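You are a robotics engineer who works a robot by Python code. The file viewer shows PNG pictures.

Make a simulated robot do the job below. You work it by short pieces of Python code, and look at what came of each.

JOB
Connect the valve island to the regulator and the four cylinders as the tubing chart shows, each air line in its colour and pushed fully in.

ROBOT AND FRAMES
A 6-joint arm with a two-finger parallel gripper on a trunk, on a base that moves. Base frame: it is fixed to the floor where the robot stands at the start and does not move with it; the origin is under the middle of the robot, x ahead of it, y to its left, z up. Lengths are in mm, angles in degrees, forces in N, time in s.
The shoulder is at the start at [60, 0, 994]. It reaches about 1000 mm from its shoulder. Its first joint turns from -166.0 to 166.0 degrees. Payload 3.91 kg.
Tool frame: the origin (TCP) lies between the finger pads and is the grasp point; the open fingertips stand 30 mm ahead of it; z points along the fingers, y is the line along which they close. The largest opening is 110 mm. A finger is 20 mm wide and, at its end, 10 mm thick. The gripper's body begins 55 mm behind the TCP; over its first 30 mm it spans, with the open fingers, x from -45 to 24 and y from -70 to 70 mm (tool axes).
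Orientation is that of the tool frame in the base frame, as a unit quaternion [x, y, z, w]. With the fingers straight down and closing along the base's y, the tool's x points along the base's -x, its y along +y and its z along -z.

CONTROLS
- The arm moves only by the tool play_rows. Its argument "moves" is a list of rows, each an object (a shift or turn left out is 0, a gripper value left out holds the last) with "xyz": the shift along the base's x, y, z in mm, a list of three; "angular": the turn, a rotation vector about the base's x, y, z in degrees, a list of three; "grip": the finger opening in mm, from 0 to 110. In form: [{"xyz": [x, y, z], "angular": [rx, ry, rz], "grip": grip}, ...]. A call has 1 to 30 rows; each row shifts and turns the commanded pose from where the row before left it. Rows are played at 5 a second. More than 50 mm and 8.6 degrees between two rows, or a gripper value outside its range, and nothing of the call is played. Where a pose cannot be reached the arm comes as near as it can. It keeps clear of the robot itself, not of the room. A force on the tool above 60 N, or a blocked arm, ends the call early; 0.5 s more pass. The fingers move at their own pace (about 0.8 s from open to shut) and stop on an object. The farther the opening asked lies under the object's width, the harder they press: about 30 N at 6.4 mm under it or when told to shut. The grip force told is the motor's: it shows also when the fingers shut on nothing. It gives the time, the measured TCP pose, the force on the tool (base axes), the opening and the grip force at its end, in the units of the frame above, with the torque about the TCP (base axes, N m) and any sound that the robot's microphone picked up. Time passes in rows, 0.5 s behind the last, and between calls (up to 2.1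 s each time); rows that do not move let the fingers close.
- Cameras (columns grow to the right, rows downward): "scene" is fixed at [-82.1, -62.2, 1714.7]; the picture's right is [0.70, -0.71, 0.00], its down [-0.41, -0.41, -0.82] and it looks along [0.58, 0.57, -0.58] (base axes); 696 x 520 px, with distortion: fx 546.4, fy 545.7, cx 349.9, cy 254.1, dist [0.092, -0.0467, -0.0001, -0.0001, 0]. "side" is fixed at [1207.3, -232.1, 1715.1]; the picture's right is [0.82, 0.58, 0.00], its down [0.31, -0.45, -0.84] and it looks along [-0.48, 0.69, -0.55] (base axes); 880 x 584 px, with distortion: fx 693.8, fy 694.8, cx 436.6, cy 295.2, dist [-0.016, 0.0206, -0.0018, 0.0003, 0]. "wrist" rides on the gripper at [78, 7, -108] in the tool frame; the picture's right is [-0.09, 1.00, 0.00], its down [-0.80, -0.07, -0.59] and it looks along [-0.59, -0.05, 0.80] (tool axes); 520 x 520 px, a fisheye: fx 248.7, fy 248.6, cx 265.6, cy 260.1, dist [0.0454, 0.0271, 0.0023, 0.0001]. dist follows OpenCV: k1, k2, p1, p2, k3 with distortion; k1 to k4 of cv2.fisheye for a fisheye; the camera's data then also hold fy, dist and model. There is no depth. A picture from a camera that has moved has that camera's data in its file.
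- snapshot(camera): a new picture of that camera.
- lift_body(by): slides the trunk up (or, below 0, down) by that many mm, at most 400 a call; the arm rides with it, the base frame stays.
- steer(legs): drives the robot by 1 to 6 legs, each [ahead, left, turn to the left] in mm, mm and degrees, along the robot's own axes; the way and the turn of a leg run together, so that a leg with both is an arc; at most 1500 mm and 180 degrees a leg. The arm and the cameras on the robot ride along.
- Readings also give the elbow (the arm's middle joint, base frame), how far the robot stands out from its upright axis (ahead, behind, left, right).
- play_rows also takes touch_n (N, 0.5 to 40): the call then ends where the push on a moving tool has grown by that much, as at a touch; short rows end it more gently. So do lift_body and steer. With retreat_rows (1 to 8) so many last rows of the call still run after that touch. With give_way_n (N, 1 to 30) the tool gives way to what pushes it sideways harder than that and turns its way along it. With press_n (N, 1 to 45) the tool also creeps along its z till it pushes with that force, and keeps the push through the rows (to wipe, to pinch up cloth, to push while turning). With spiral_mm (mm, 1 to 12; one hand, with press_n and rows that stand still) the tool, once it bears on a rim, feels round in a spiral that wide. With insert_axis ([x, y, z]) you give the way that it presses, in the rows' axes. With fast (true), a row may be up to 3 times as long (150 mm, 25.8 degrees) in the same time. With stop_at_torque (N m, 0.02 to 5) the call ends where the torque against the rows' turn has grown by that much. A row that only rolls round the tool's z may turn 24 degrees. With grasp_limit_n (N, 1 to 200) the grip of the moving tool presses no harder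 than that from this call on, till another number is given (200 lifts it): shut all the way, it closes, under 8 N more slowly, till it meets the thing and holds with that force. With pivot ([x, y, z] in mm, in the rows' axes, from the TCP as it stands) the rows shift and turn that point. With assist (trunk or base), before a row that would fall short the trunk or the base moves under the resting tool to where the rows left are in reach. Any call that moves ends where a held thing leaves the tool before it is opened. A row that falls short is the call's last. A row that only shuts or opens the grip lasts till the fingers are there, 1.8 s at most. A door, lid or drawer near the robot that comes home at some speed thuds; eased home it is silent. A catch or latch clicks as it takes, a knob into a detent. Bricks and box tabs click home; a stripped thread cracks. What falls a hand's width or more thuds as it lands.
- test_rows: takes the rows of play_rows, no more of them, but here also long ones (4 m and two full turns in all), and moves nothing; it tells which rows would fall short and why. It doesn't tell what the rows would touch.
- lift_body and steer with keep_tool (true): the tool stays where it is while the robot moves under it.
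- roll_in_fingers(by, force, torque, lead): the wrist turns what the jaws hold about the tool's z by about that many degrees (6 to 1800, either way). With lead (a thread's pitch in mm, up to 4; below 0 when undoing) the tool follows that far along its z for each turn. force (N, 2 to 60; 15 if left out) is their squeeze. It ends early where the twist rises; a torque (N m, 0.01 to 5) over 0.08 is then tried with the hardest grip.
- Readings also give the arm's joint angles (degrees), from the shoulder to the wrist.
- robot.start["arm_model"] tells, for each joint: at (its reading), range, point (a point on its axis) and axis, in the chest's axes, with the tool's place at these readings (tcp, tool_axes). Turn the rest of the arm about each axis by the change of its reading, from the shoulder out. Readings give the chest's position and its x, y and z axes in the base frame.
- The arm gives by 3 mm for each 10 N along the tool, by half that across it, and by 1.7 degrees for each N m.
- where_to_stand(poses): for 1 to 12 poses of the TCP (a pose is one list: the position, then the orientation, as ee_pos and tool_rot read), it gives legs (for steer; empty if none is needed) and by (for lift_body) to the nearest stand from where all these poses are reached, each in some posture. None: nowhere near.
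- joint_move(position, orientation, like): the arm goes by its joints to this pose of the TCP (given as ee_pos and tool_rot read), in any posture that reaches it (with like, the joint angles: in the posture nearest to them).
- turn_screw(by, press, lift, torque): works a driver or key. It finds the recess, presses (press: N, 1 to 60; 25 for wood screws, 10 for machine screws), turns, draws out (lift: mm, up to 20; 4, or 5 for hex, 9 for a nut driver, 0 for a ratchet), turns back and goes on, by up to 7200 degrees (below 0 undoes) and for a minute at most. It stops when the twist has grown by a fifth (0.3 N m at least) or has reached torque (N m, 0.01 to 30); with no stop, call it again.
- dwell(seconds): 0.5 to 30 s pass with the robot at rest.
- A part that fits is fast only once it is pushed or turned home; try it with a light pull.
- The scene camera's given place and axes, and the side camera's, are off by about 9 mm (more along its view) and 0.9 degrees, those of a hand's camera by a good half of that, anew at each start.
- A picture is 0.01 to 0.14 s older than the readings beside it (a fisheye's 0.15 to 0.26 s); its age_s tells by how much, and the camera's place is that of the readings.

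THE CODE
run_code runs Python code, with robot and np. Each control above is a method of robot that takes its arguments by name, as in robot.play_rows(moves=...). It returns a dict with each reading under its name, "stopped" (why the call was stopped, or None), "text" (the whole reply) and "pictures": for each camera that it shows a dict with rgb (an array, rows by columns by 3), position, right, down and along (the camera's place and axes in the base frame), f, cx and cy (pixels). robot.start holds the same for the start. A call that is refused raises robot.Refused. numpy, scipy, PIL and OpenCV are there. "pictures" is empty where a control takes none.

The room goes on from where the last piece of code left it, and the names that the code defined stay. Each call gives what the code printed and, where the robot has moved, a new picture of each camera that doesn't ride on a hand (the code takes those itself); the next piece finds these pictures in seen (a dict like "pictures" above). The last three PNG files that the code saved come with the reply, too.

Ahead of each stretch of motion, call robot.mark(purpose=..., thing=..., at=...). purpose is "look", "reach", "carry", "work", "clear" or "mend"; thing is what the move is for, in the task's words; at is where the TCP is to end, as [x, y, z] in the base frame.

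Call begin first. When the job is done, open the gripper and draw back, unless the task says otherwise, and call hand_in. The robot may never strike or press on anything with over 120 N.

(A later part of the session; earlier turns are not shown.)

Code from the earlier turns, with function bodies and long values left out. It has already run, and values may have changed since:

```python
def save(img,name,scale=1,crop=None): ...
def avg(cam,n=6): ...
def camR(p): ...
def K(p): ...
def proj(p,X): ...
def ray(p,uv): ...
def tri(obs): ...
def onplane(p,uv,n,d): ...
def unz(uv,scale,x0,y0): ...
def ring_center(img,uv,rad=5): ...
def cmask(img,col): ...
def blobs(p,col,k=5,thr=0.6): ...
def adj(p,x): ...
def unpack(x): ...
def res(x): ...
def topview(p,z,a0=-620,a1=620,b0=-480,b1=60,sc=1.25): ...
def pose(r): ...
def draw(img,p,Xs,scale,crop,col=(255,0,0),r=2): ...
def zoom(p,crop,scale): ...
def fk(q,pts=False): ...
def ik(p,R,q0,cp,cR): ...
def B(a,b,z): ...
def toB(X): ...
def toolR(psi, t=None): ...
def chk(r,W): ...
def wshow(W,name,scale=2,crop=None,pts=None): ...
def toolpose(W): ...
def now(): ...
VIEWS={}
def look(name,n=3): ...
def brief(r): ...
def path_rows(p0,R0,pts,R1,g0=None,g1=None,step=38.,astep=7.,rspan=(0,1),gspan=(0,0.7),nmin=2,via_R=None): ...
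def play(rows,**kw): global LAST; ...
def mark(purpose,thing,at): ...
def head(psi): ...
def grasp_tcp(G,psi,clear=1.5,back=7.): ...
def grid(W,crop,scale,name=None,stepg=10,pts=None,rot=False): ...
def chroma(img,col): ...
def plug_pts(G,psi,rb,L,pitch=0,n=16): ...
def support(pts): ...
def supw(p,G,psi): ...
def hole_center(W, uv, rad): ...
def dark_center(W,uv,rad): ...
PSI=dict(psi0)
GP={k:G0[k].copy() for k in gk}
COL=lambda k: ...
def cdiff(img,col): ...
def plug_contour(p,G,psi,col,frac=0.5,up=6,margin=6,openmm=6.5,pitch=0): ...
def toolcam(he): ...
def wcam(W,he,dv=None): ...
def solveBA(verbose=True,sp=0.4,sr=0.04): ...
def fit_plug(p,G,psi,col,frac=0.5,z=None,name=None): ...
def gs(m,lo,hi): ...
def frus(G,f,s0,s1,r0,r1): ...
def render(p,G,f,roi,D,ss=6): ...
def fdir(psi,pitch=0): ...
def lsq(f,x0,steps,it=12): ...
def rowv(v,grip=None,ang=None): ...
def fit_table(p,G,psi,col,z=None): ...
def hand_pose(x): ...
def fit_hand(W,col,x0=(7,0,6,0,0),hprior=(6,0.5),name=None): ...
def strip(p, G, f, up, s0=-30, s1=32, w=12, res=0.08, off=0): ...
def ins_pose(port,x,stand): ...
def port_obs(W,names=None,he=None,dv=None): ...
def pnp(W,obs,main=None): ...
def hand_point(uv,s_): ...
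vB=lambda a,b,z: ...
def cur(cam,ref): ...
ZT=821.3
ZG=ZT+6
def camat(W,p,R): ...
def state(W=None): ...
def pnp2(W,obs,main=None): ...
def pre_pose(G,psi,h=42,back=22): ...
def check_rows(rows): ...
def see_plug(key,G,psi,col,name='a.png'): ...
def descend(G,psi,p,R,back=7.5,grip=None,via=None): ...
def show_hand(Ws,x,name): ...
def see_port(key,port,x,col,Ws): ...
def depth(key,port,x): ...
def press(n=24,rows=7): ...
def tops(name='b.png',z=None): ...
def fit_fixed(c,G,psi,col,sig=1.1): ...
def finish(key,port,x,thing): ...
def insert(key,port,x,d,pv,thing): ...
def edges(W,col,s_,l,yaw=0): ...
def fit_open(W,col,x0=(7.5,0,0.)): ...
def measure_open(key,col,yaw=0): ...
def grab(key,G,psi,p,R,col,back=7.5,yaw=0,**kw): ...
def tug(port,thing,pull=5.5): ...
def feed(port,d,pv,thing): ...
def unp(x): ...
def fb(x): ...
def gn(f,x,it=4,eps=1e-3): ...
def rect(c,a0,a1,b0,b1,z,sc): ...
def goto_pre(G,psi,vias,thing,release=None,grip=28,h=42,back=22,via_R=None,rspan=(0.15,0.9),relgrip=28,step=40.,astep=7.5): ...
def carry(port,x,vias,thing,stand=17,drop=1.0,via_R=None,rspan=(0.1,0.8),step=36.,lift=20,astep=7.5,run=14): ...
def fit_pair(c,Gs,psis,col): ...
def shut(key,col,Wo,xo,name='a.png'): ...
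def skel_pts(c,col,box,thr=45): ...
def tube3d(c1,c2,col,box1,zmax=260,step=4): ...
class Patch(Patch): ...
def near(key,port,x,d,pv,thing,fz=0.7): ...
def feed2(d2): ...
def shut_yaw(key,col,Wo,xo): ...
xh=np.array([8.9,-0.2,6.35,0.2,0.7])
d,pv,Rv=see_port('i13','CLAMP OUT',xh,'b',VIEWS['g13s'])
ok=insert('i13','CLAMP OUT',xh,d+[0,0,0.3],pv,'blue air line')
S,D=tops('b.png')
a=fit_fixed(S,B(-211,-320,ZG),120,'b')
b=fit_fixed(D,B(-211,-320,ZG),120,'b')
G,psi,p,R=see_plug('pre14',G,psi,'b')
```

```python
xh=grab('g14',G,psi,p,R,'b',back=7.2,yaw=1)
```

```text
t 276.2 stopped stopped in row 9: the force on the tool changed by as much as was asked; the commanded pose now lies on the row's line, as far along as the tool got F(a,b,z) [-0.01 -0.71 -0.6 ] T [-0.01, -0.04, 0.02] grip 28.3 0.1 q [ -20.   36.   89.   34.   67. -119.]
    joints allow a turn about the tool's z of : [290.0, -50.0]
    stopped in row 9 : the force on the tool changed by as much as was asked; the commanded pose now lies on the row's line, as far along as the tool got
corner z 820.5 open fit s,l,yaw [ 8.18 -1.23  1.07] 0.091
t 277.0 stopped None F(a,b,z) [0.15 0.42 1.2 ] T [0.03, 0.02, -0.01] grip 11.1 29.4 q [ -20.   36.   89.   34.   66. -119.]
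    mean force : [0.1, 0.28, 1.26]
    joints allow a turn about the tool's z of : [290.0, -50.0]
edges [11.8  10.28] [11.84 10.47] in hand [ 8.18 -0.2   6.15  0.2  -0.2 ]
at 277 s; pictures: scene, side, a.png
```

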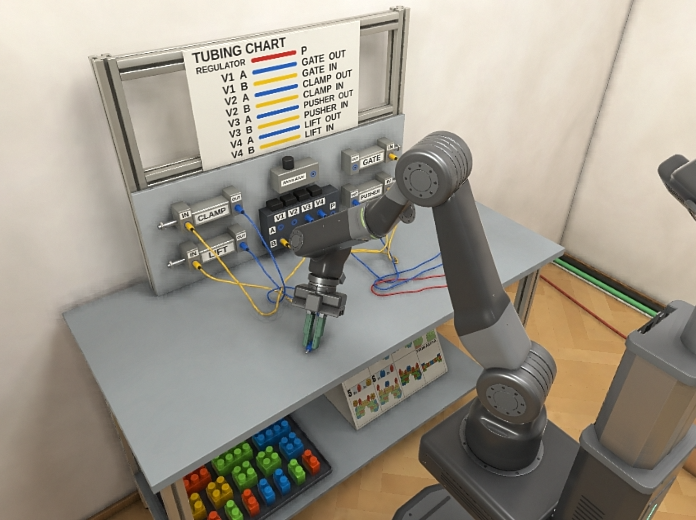

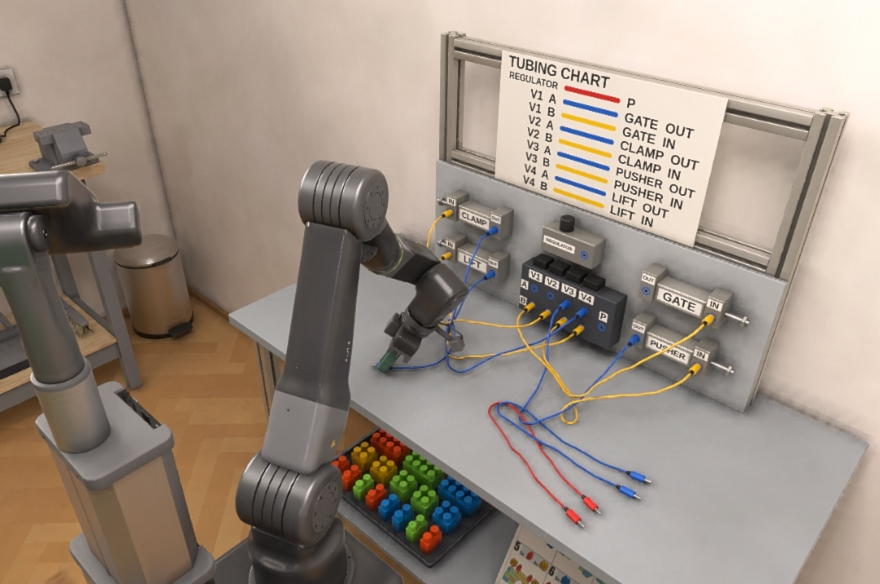

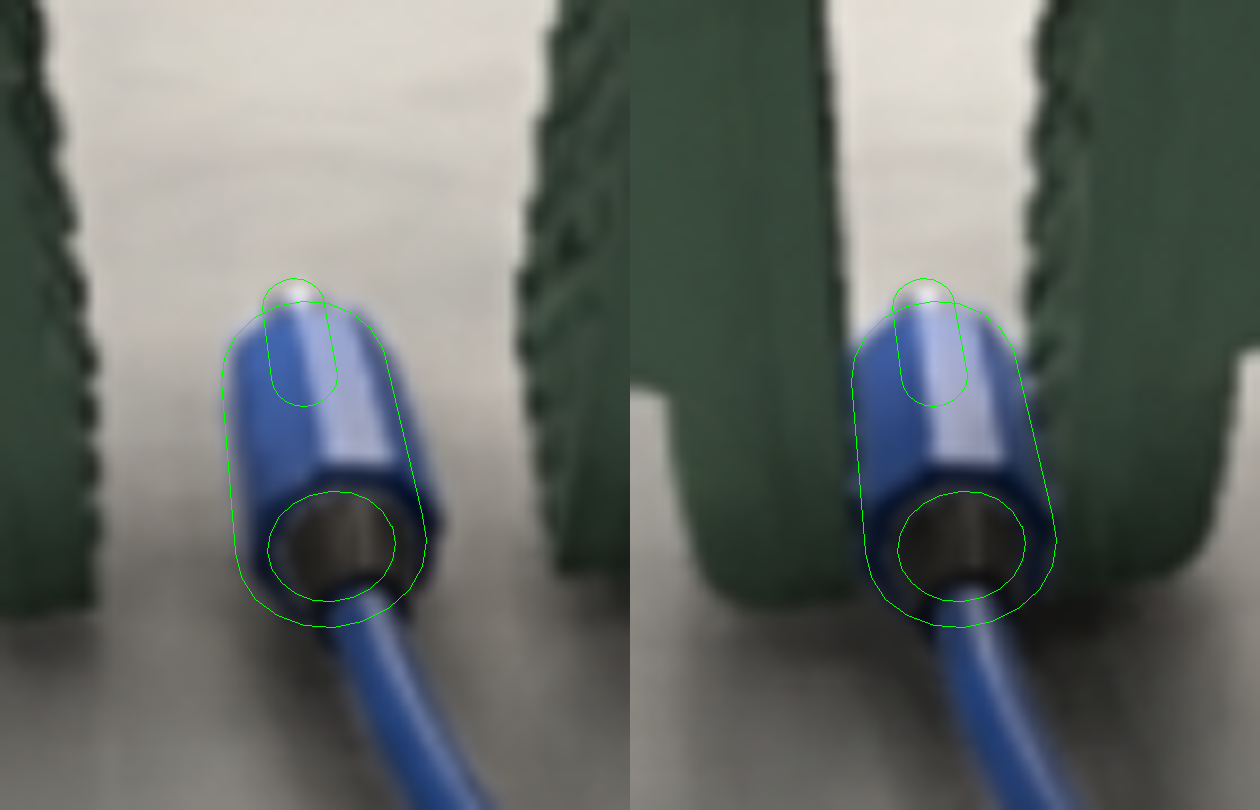

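```python
xh=np.array([8.2,-0.2,6.15,0.2,0.1])
carry('V2A',xh,[(-207,-308,ZT+105),(-165,-250,ZT+210),(-98,-168,ZT+208),(-44,-86,ZT+132)],'blue air line',step=30,lift=20,rspan=(0.1,0.85),astep=8.2)
d,pv,Rv=see_port('i14','V2A',xh,'b',VIEWS['g14s'])
S,D=tops('c.png')
```

```text
t 282.1 stopped None F(a,b,z) [ 0.35 -0.36 -0.1 ] T [0.01, 0.02, 0.01] grip 11.1 29.9 q [-10.  38.  74.  -9.  36.  16.]
    mean force : [-0.58, 0.28, -0.13]
    joints allow a turn about the tool's z of : [150.0, -190.0]
pnp [ 0.29 -0.54  0.07  0.02 -0.06 -0.01] {'GATE OUT': [-0.2, 0.1], 'P': [0.2, 0.2], 'V1A': [0.1, -0.1], 'V2A': [-0.0, -0.0]} 
tip to hole [-0.25 16.48  0.6 ] axis yaw,pitch [-0.22  0.09] edges then/now [11.83 10.46] [14.99  9.98]
at 282 s; pictures: scene, side, a.png, b.png, c.png
```

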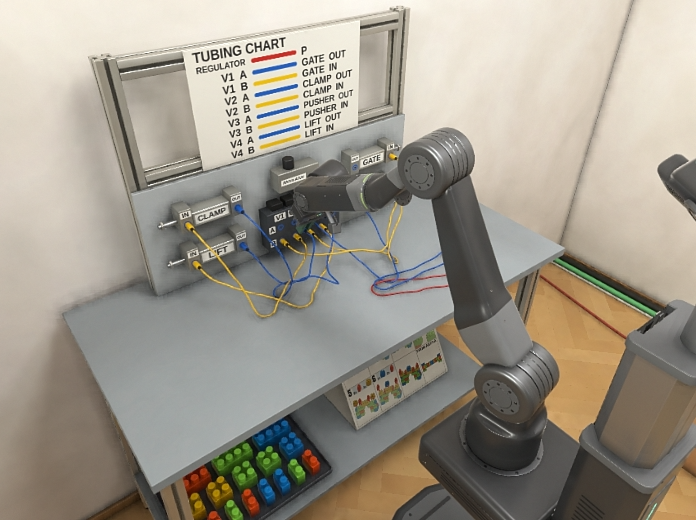

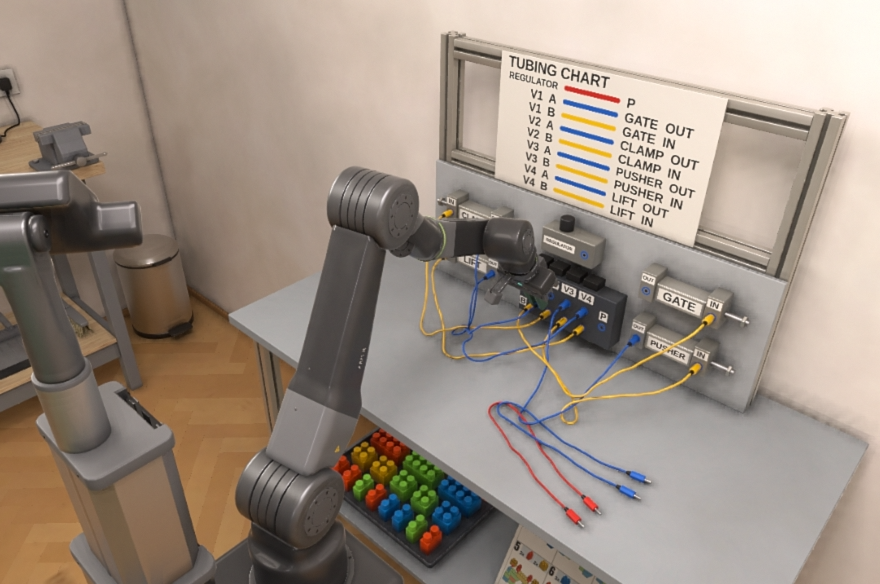

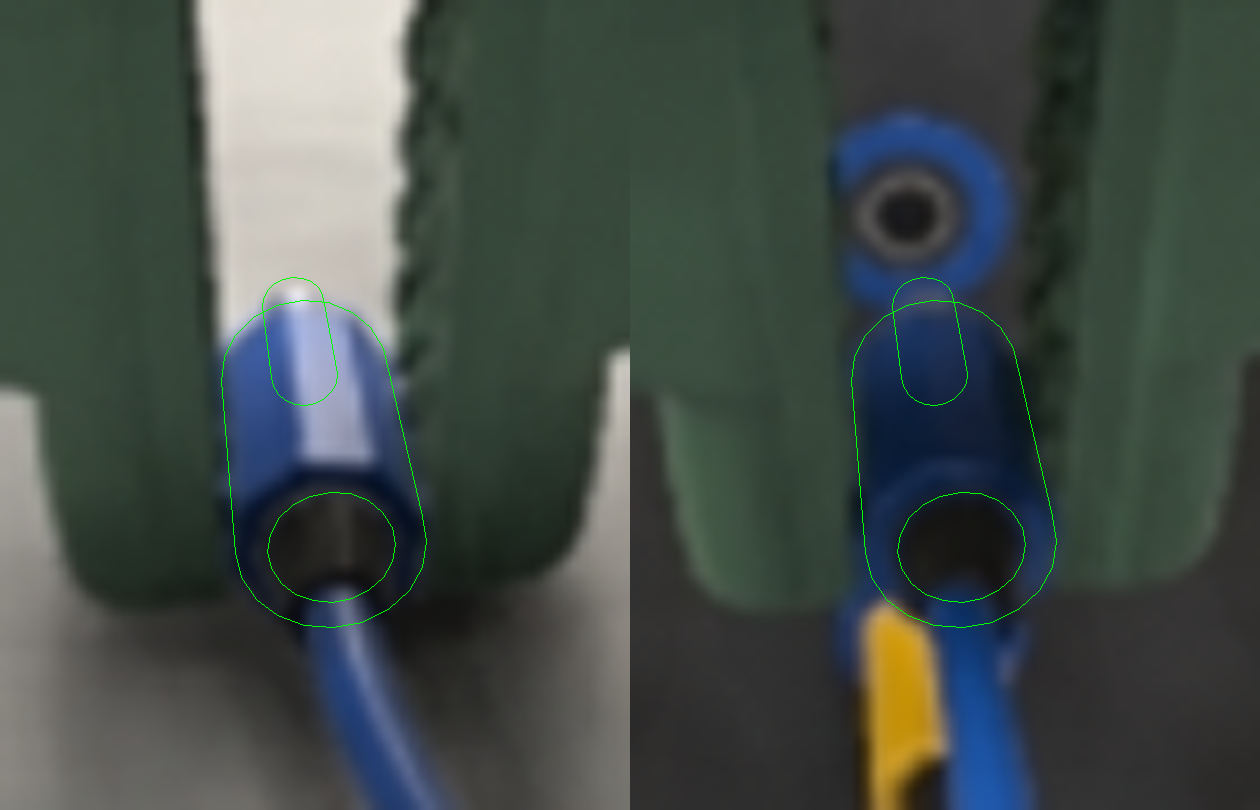

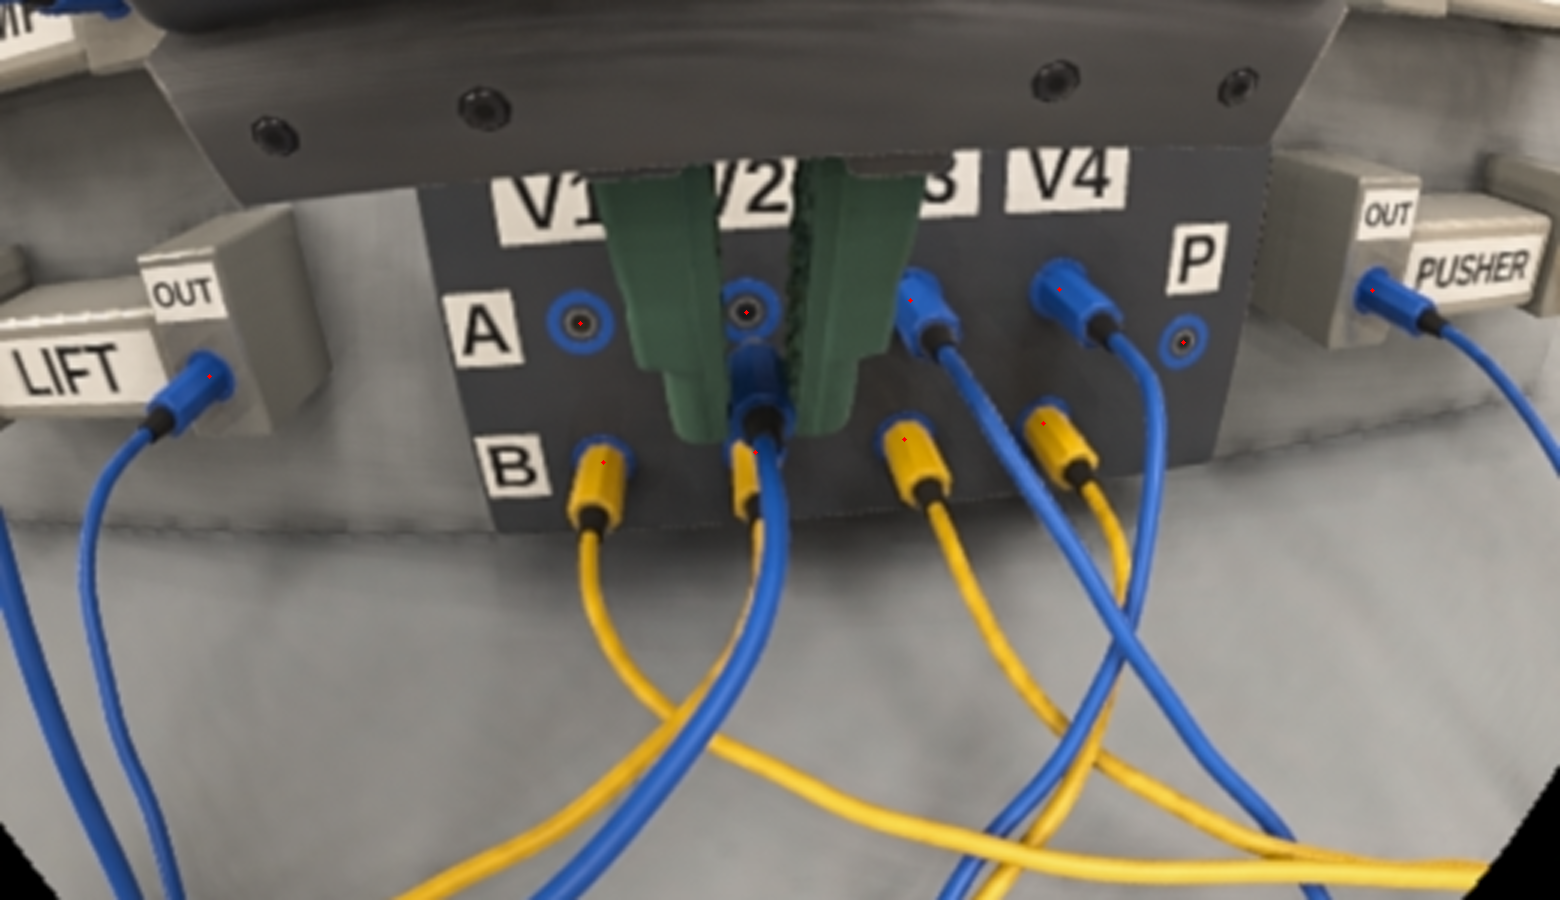

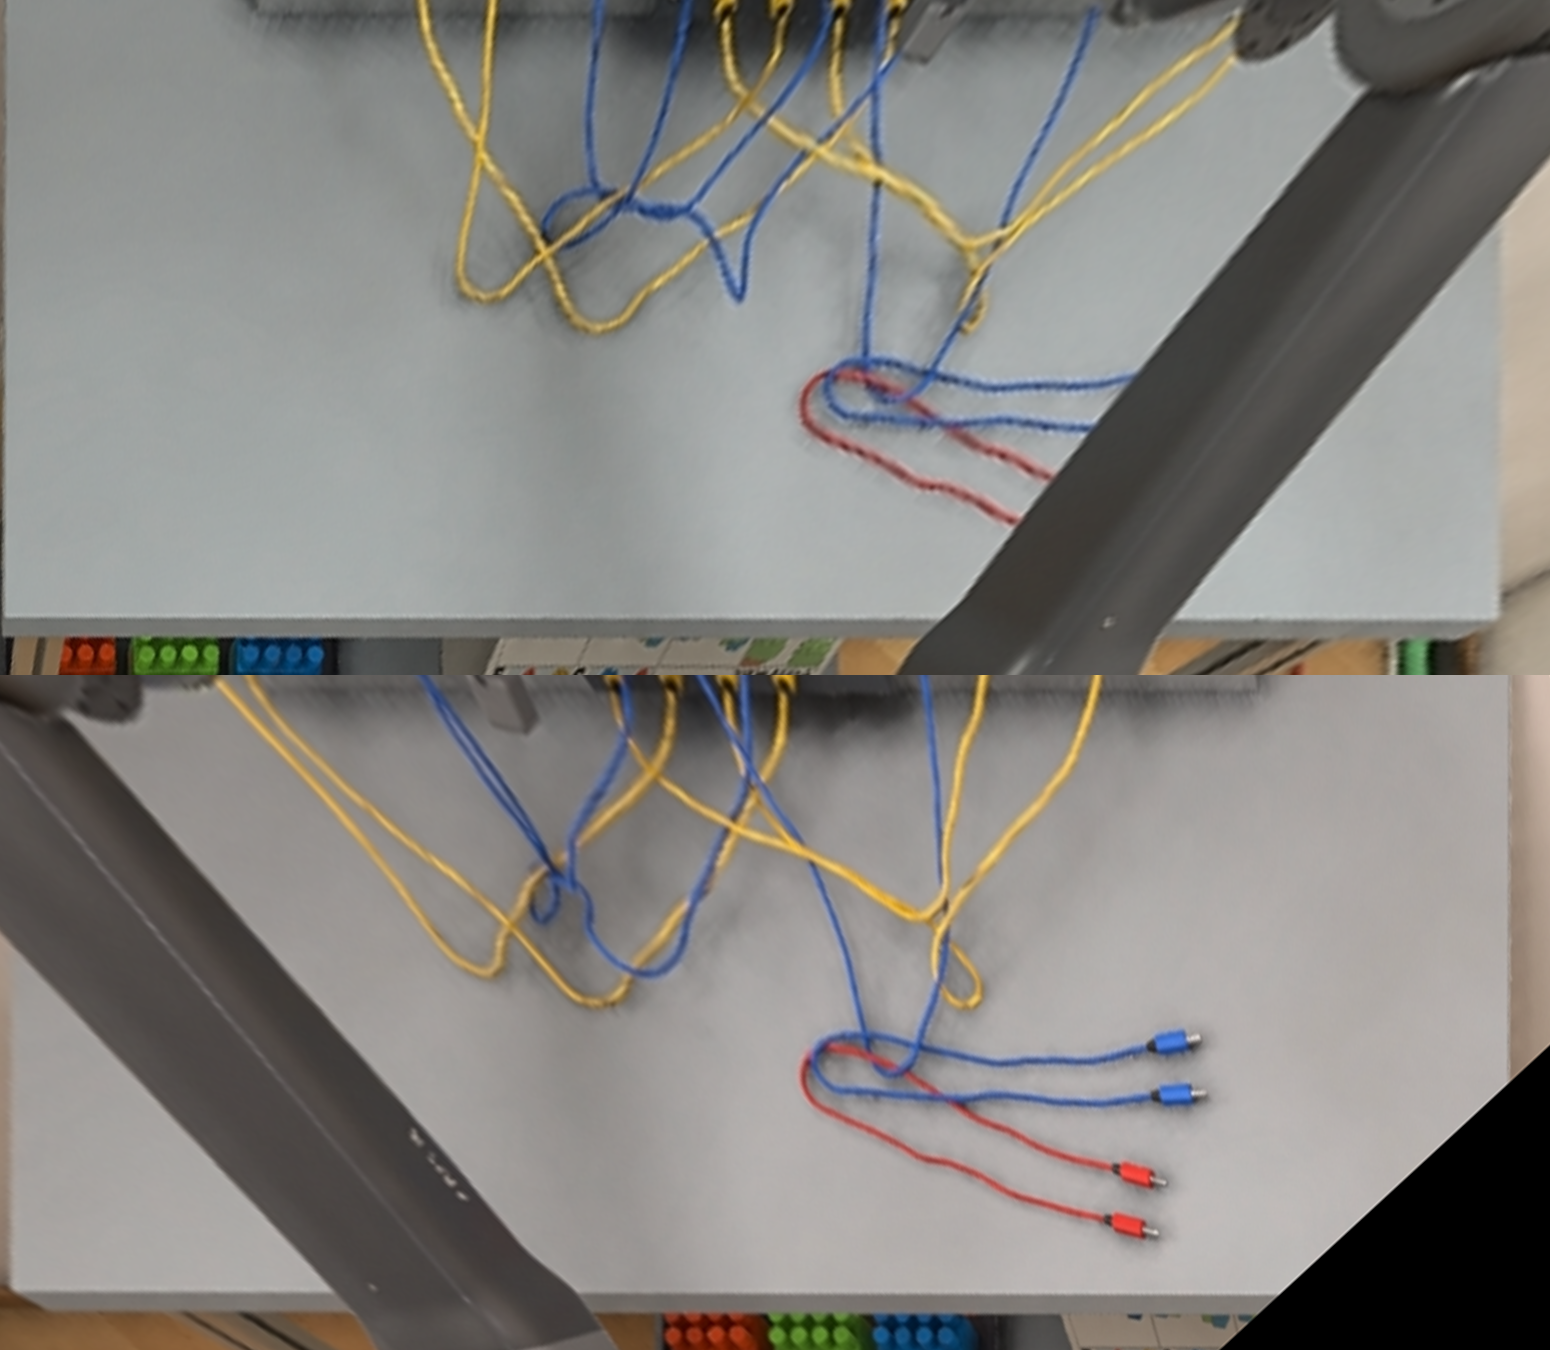

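```python
ok=insert('i14','V2A',xh,d+[0,0,0.1],pv,'blue air line'); print(ok)
S,D=tops('b.png')
save(np.hstack([rect(S,0,360,-410,-150,ZT+3,2.6),rect(D,0,360,-410,-150,ZT+3,2.6)]),'c.png')
for nm,g,ps,col in (('Ra',B(289,-341,ZG),-100,'r'),('Rb',B(283,-381,ZG),-103,'r'),('B4a',B(318,-235,ZG),-82,'b'),('B4b',B(322,-277,ZG),-88,'b')):
    b=fit_fixed(D,g,ps,col); print(nm,toB(b[0]),b[1:]); GP[nm]=b[0]; PSI[nm]=b[1]
```

```text
t 284.7 stopped stopped in row 10: the force on the tool changed by as much as was asked; the commanded pose now lies on the row's line, as far along as the tool got F(a,b,z) [-0.39  1.46  0.  ] T [0.02, 0.0, 0.02] grip 11.1 29.8 q [-10.  41.  70.  -8.  38.  15.]
    joints allow a turn about the tool's z of : [150.0, -180.0]
    stopped in row 10 : the force on the tool changed by as much as was asked; the commanded pose now lies on the row's line, as far along as the tool got
   tip vs hole [-0.01  7.02  0.69] ['GATE OUT', 'P', 'V1A']
t 286.3 stopped None F(a,b,z) [  0.24 -23.37  -0.4 ] T [-0.5, 0.09, -0.05] grip 11.1 29.4 q [-10.  42.  66.  -8.  41.  14.]
    mean force : [-1.63, -14.24, 0.19]
    joints allow a turn about the tool's z of : [150.0, -180.0]
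    heard : snap
   tip vs hole [-0.   12.59  0.14] ['GATE OUT', 'P', 'V1A']
t 287.4 stopped None F(a,b,z) [-1.03  5.51 -1.7 ] T [0.09, 0.01, 0.04] grip 11.1 29.8 q [-10.  41.  69.  -8.  39.  15.]
    mean force : [-0.75, 6.07, -0.39]
    joints allow a turn about the tool's z of : [150.0, -180.0]
   tip vs hole [ 0.03 12.23  0.42] ['GATE OUT', 'P', 'V1A']
True
Ra [ 291.08 -343.23  827.3 ] (-106.0676919128882, 0.03157728333001433)
Rb [ 284.51 -383.55  827.3 ] (-105.2941067870336, 0.02915508521269398)
B4a [ 318.37 -238.02  827.3 ] (-79.9078192430143, 0.021836545061721977)
B4b [ 322.09 -279.44  827.3 ] (-86.49373171842385, 0.024909776205283053)
at 288 s; pictures: scene, side, a.png, b.png, c.png
```

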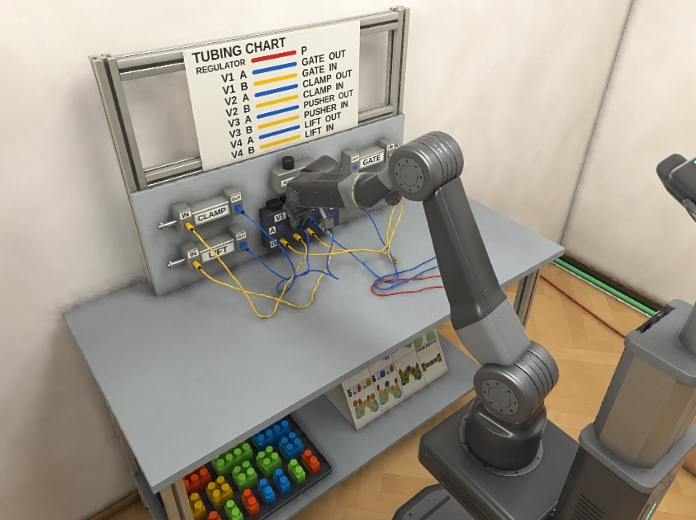

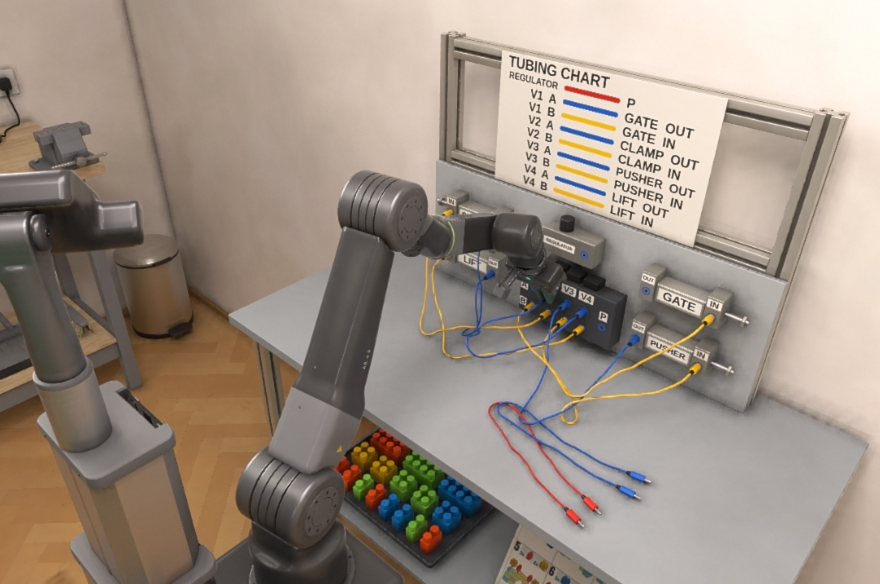

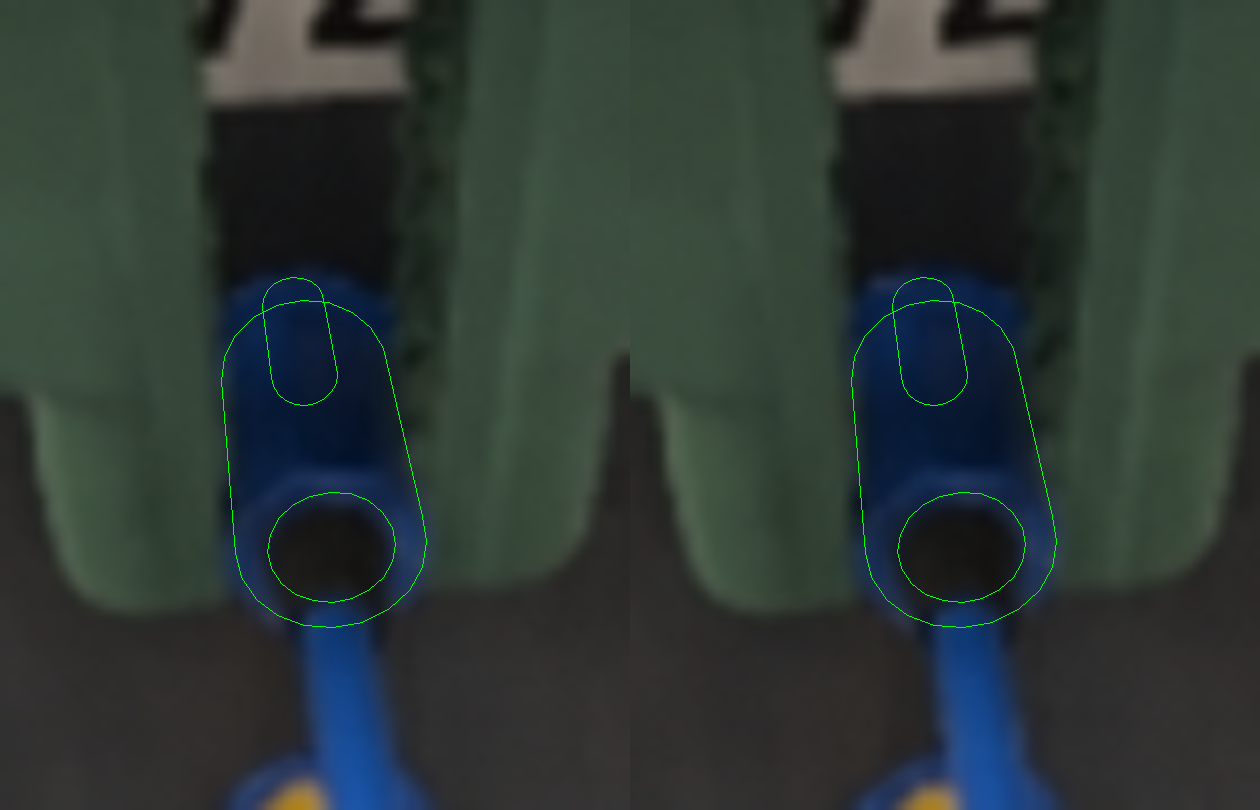

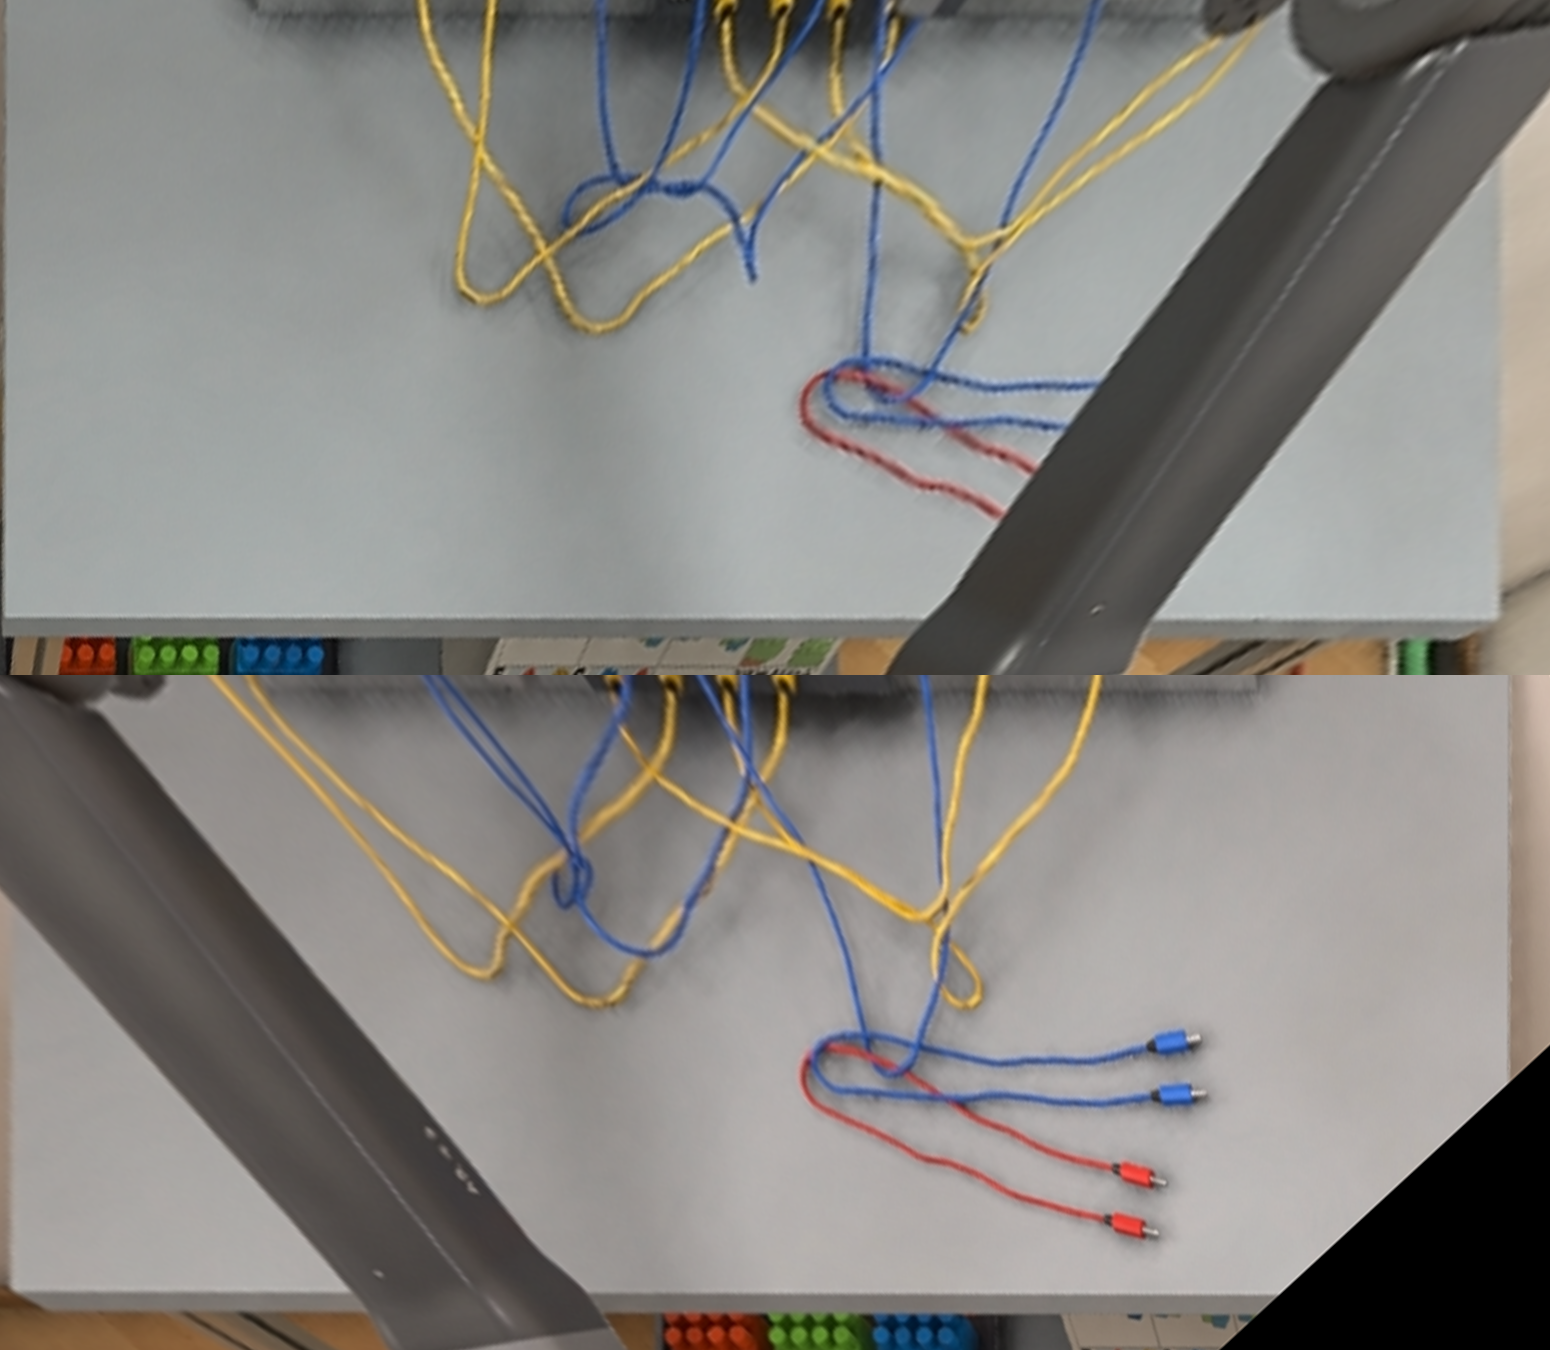

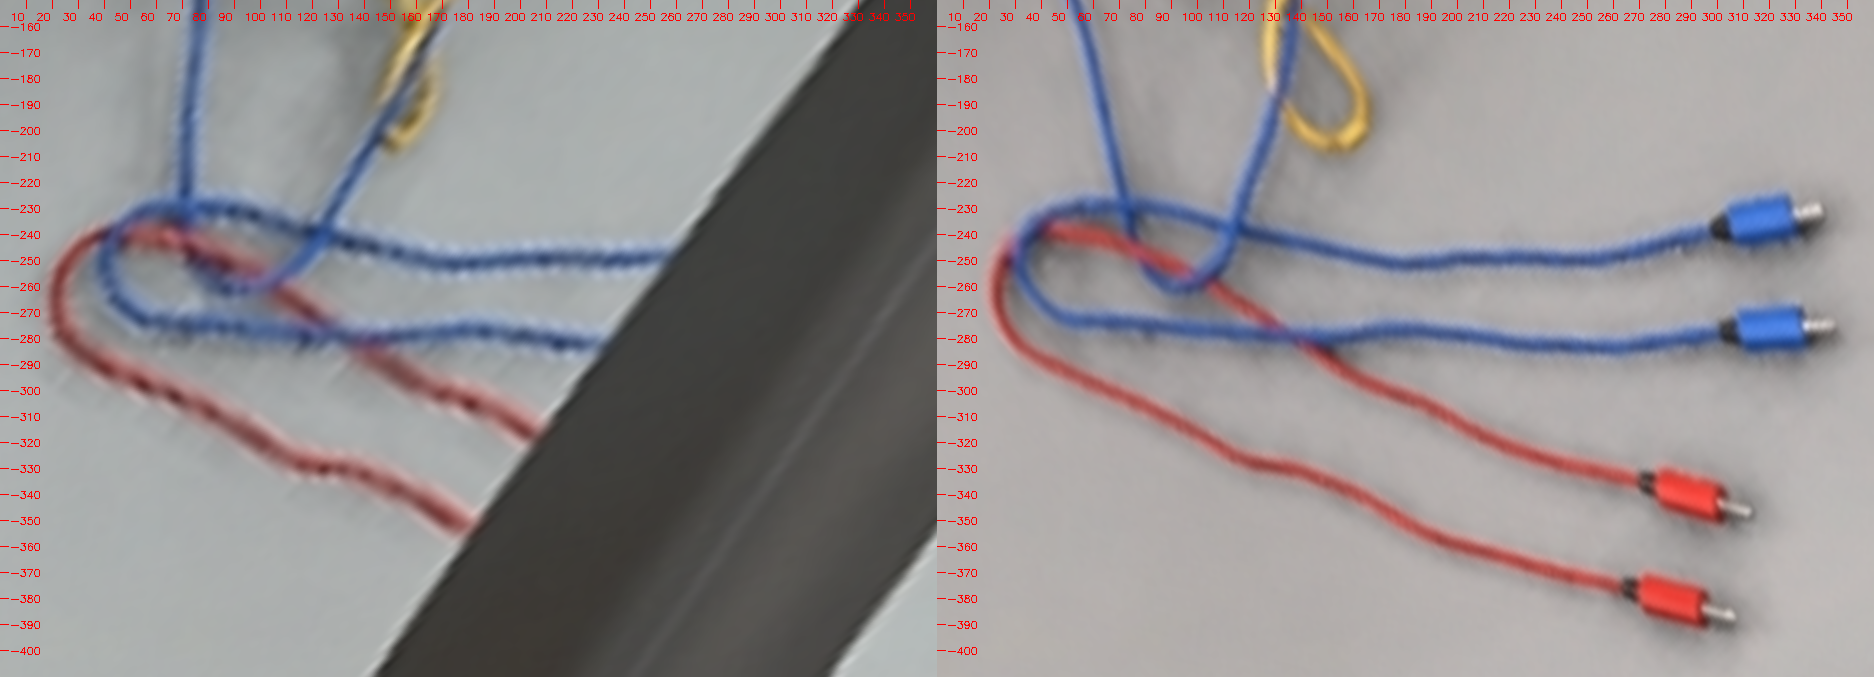

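```python
G,psi=GP['B4a'],-80.
goto_pre(G,-78,[(-15,-82,ZT+148),(105,-172,ZT+165),(255,-236,ZT+100)],'blue air line (for V1 A)',release='blue air line in V2 A',grip=26,relgrip=26,h=42,back=22,step=42,rspan=(0.15,0.93))
G,psi,p,R=see_plug('pre15',G,psi,'b')
wshow(VIEWS['pre15'],'b.png',2,(0,0,520,520))
```

```text
t 289.0 stopped None F(a,b,z) [-0.43 -0.56  0.4 ] T [0.0, 0.03, 0.0] grip 26.3 0.0 q [-10.  41.  68.  -9.  39.  15.]
    mean force : [0.16, 0.96, -0.03]
    joints allow a turn about the tool's z of : [150.0, -180.0]
t 292.8 stopped None F(a,b,z) [-1.25  0.34  0.8 ] T [0.0, -0.02, 0.01] grip 26.3 0.1 q [ 17.  34.  96. -44.  42.  93.]
    joints allow a turn about the tool's z of : [80.0, -260.0]
ports [] [0. 0. 0. 0. 0. 0.] plug [ 316.3  -237.73  827.3 ] -80.0 err 0.029 moved [-2.07  0.29  0.  ]
at 293 s; pictures: scene, side, a.png, b.png
```

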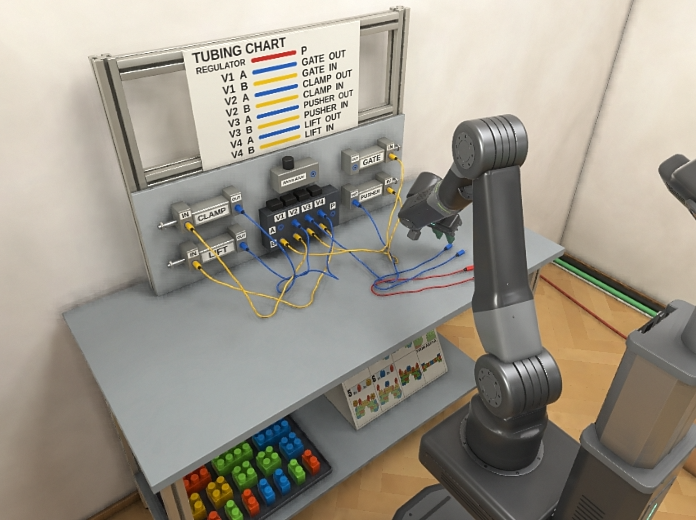

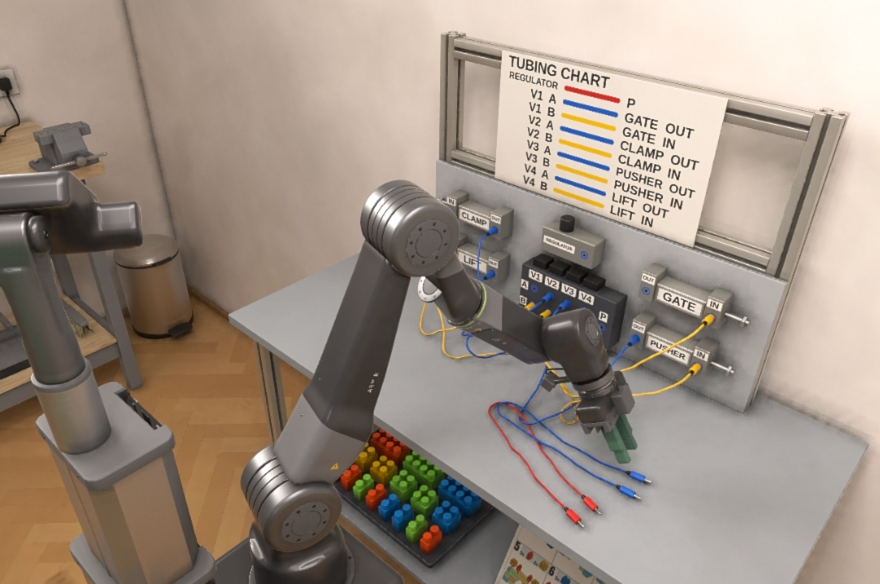

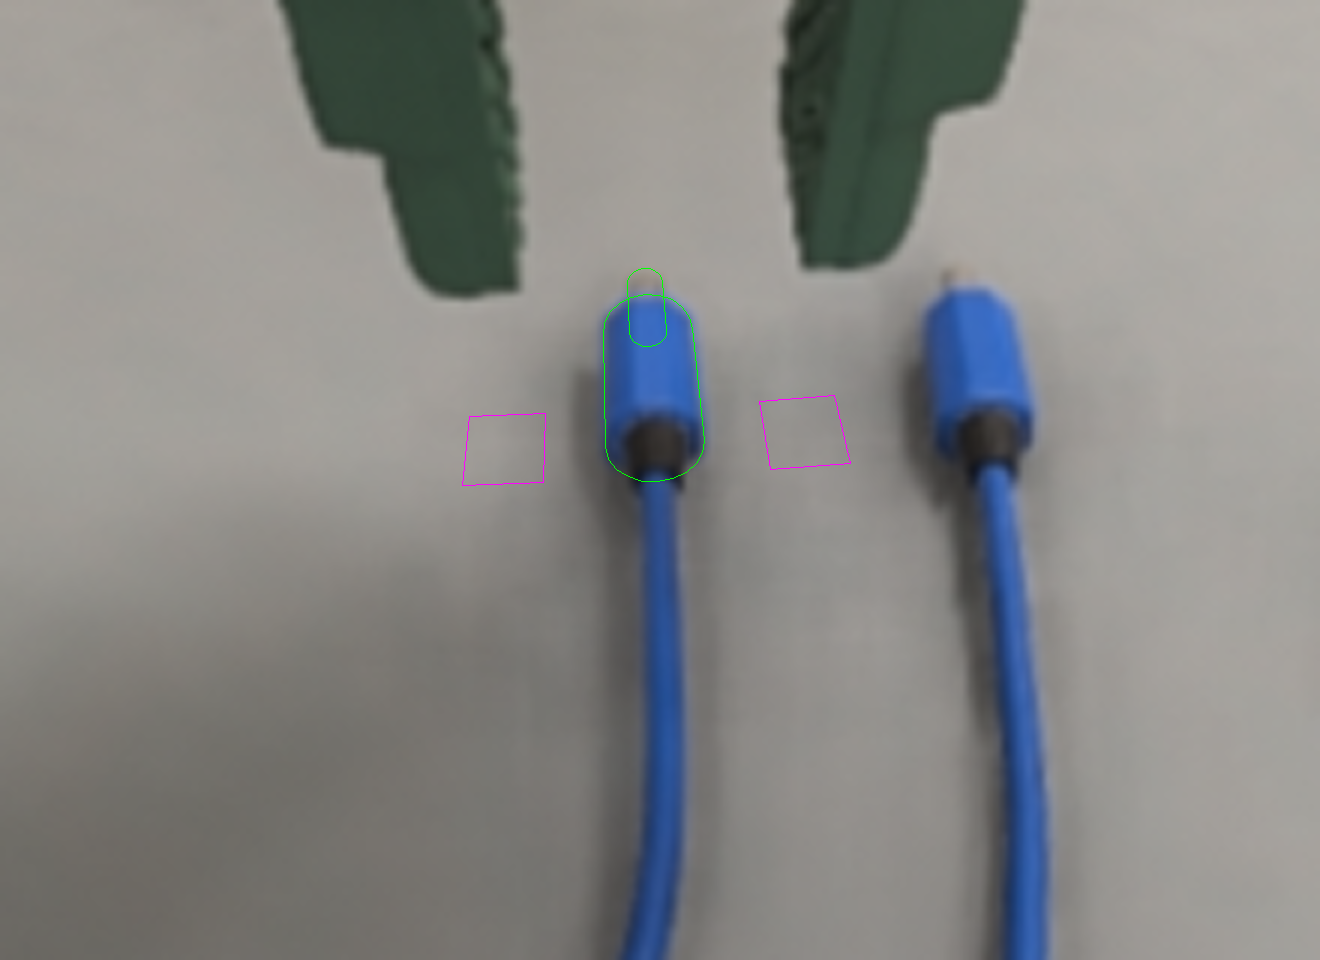

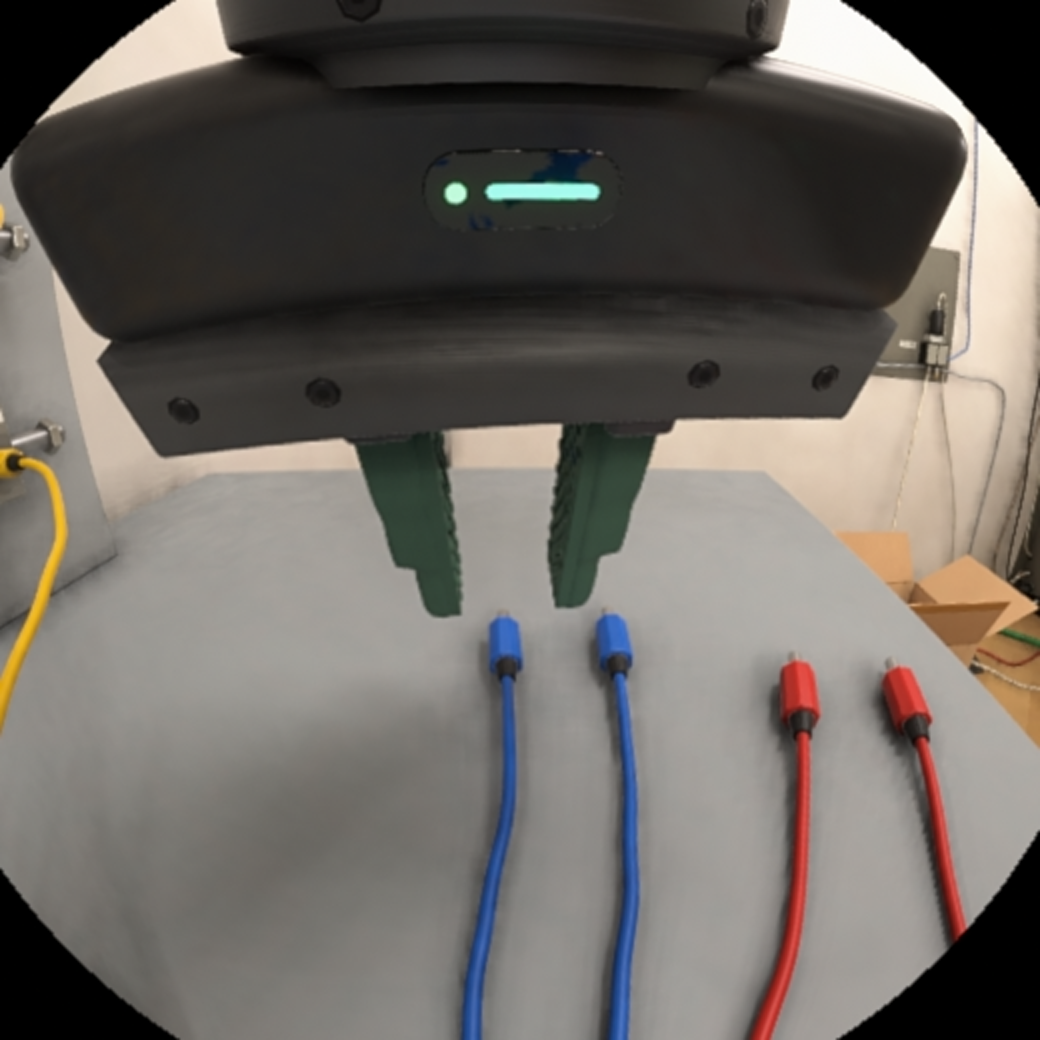

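```python
xh=grab('g15',G,psi,p,R,'b',back=7.7,yaw=-1)
S,D=tops('c.png')
T=tube3d(S,D,'b',(275,222,312,285),zmax=130,step=3); print(T[(T[:,0]>-130)&(T[:,0]<-30)&(T[:,2]>50)].round(0))
save(np.hstack([zoom(S,(235,195,345,310),8),zoom(D,(455,265,585,380),8)]),'b.png')
```

```text
t 296.4 stopped stopped in row 11: the force on the tool changed by as much as was asked; the commanded pose now lies on the row's line, as far along as the tool got F(a,b,z) [-0.63  0.93  0.3 ] T [0.03, 0.01, -0.01] grip 26.3 0.0 q [ 20.  40.  96. -49.  37.  97.]
    joints allow a turn about the tool's z of : [70.0, -270.0]
    stopped in row 11 : the force on the tool changed by as much as was asked; the commanded pose now lies on the row's line, as far along as the tool got
corner z 821.1 open fit s,l,yaw [ 4.51  0.06 -1.2 ] 0.043
NOT SHUT
[[-60. -18. 119.]
 [-66. -27. 126.]
 [-39.  -2. 103.]
 [-55. -27. 122.]
 [-39.  -8. 103.]
 [-37. -12. 104.]
 [-36. -16. 104.]
 [-39. -10.  99.]
 [-38.  -9.  97.]
 [-39.  -9.  94.]
 [-39. -34. 102.]
 [-38. -36. 101.]
 [-39. -41. 101.]
 [-39. -46.  99.]
 [-39. -51.  97.]
 [-43. -69.  94.]
 [-46. -72.  92.]]
at 296 s; pictures: scene, side, a.png, c.png, b.png
```

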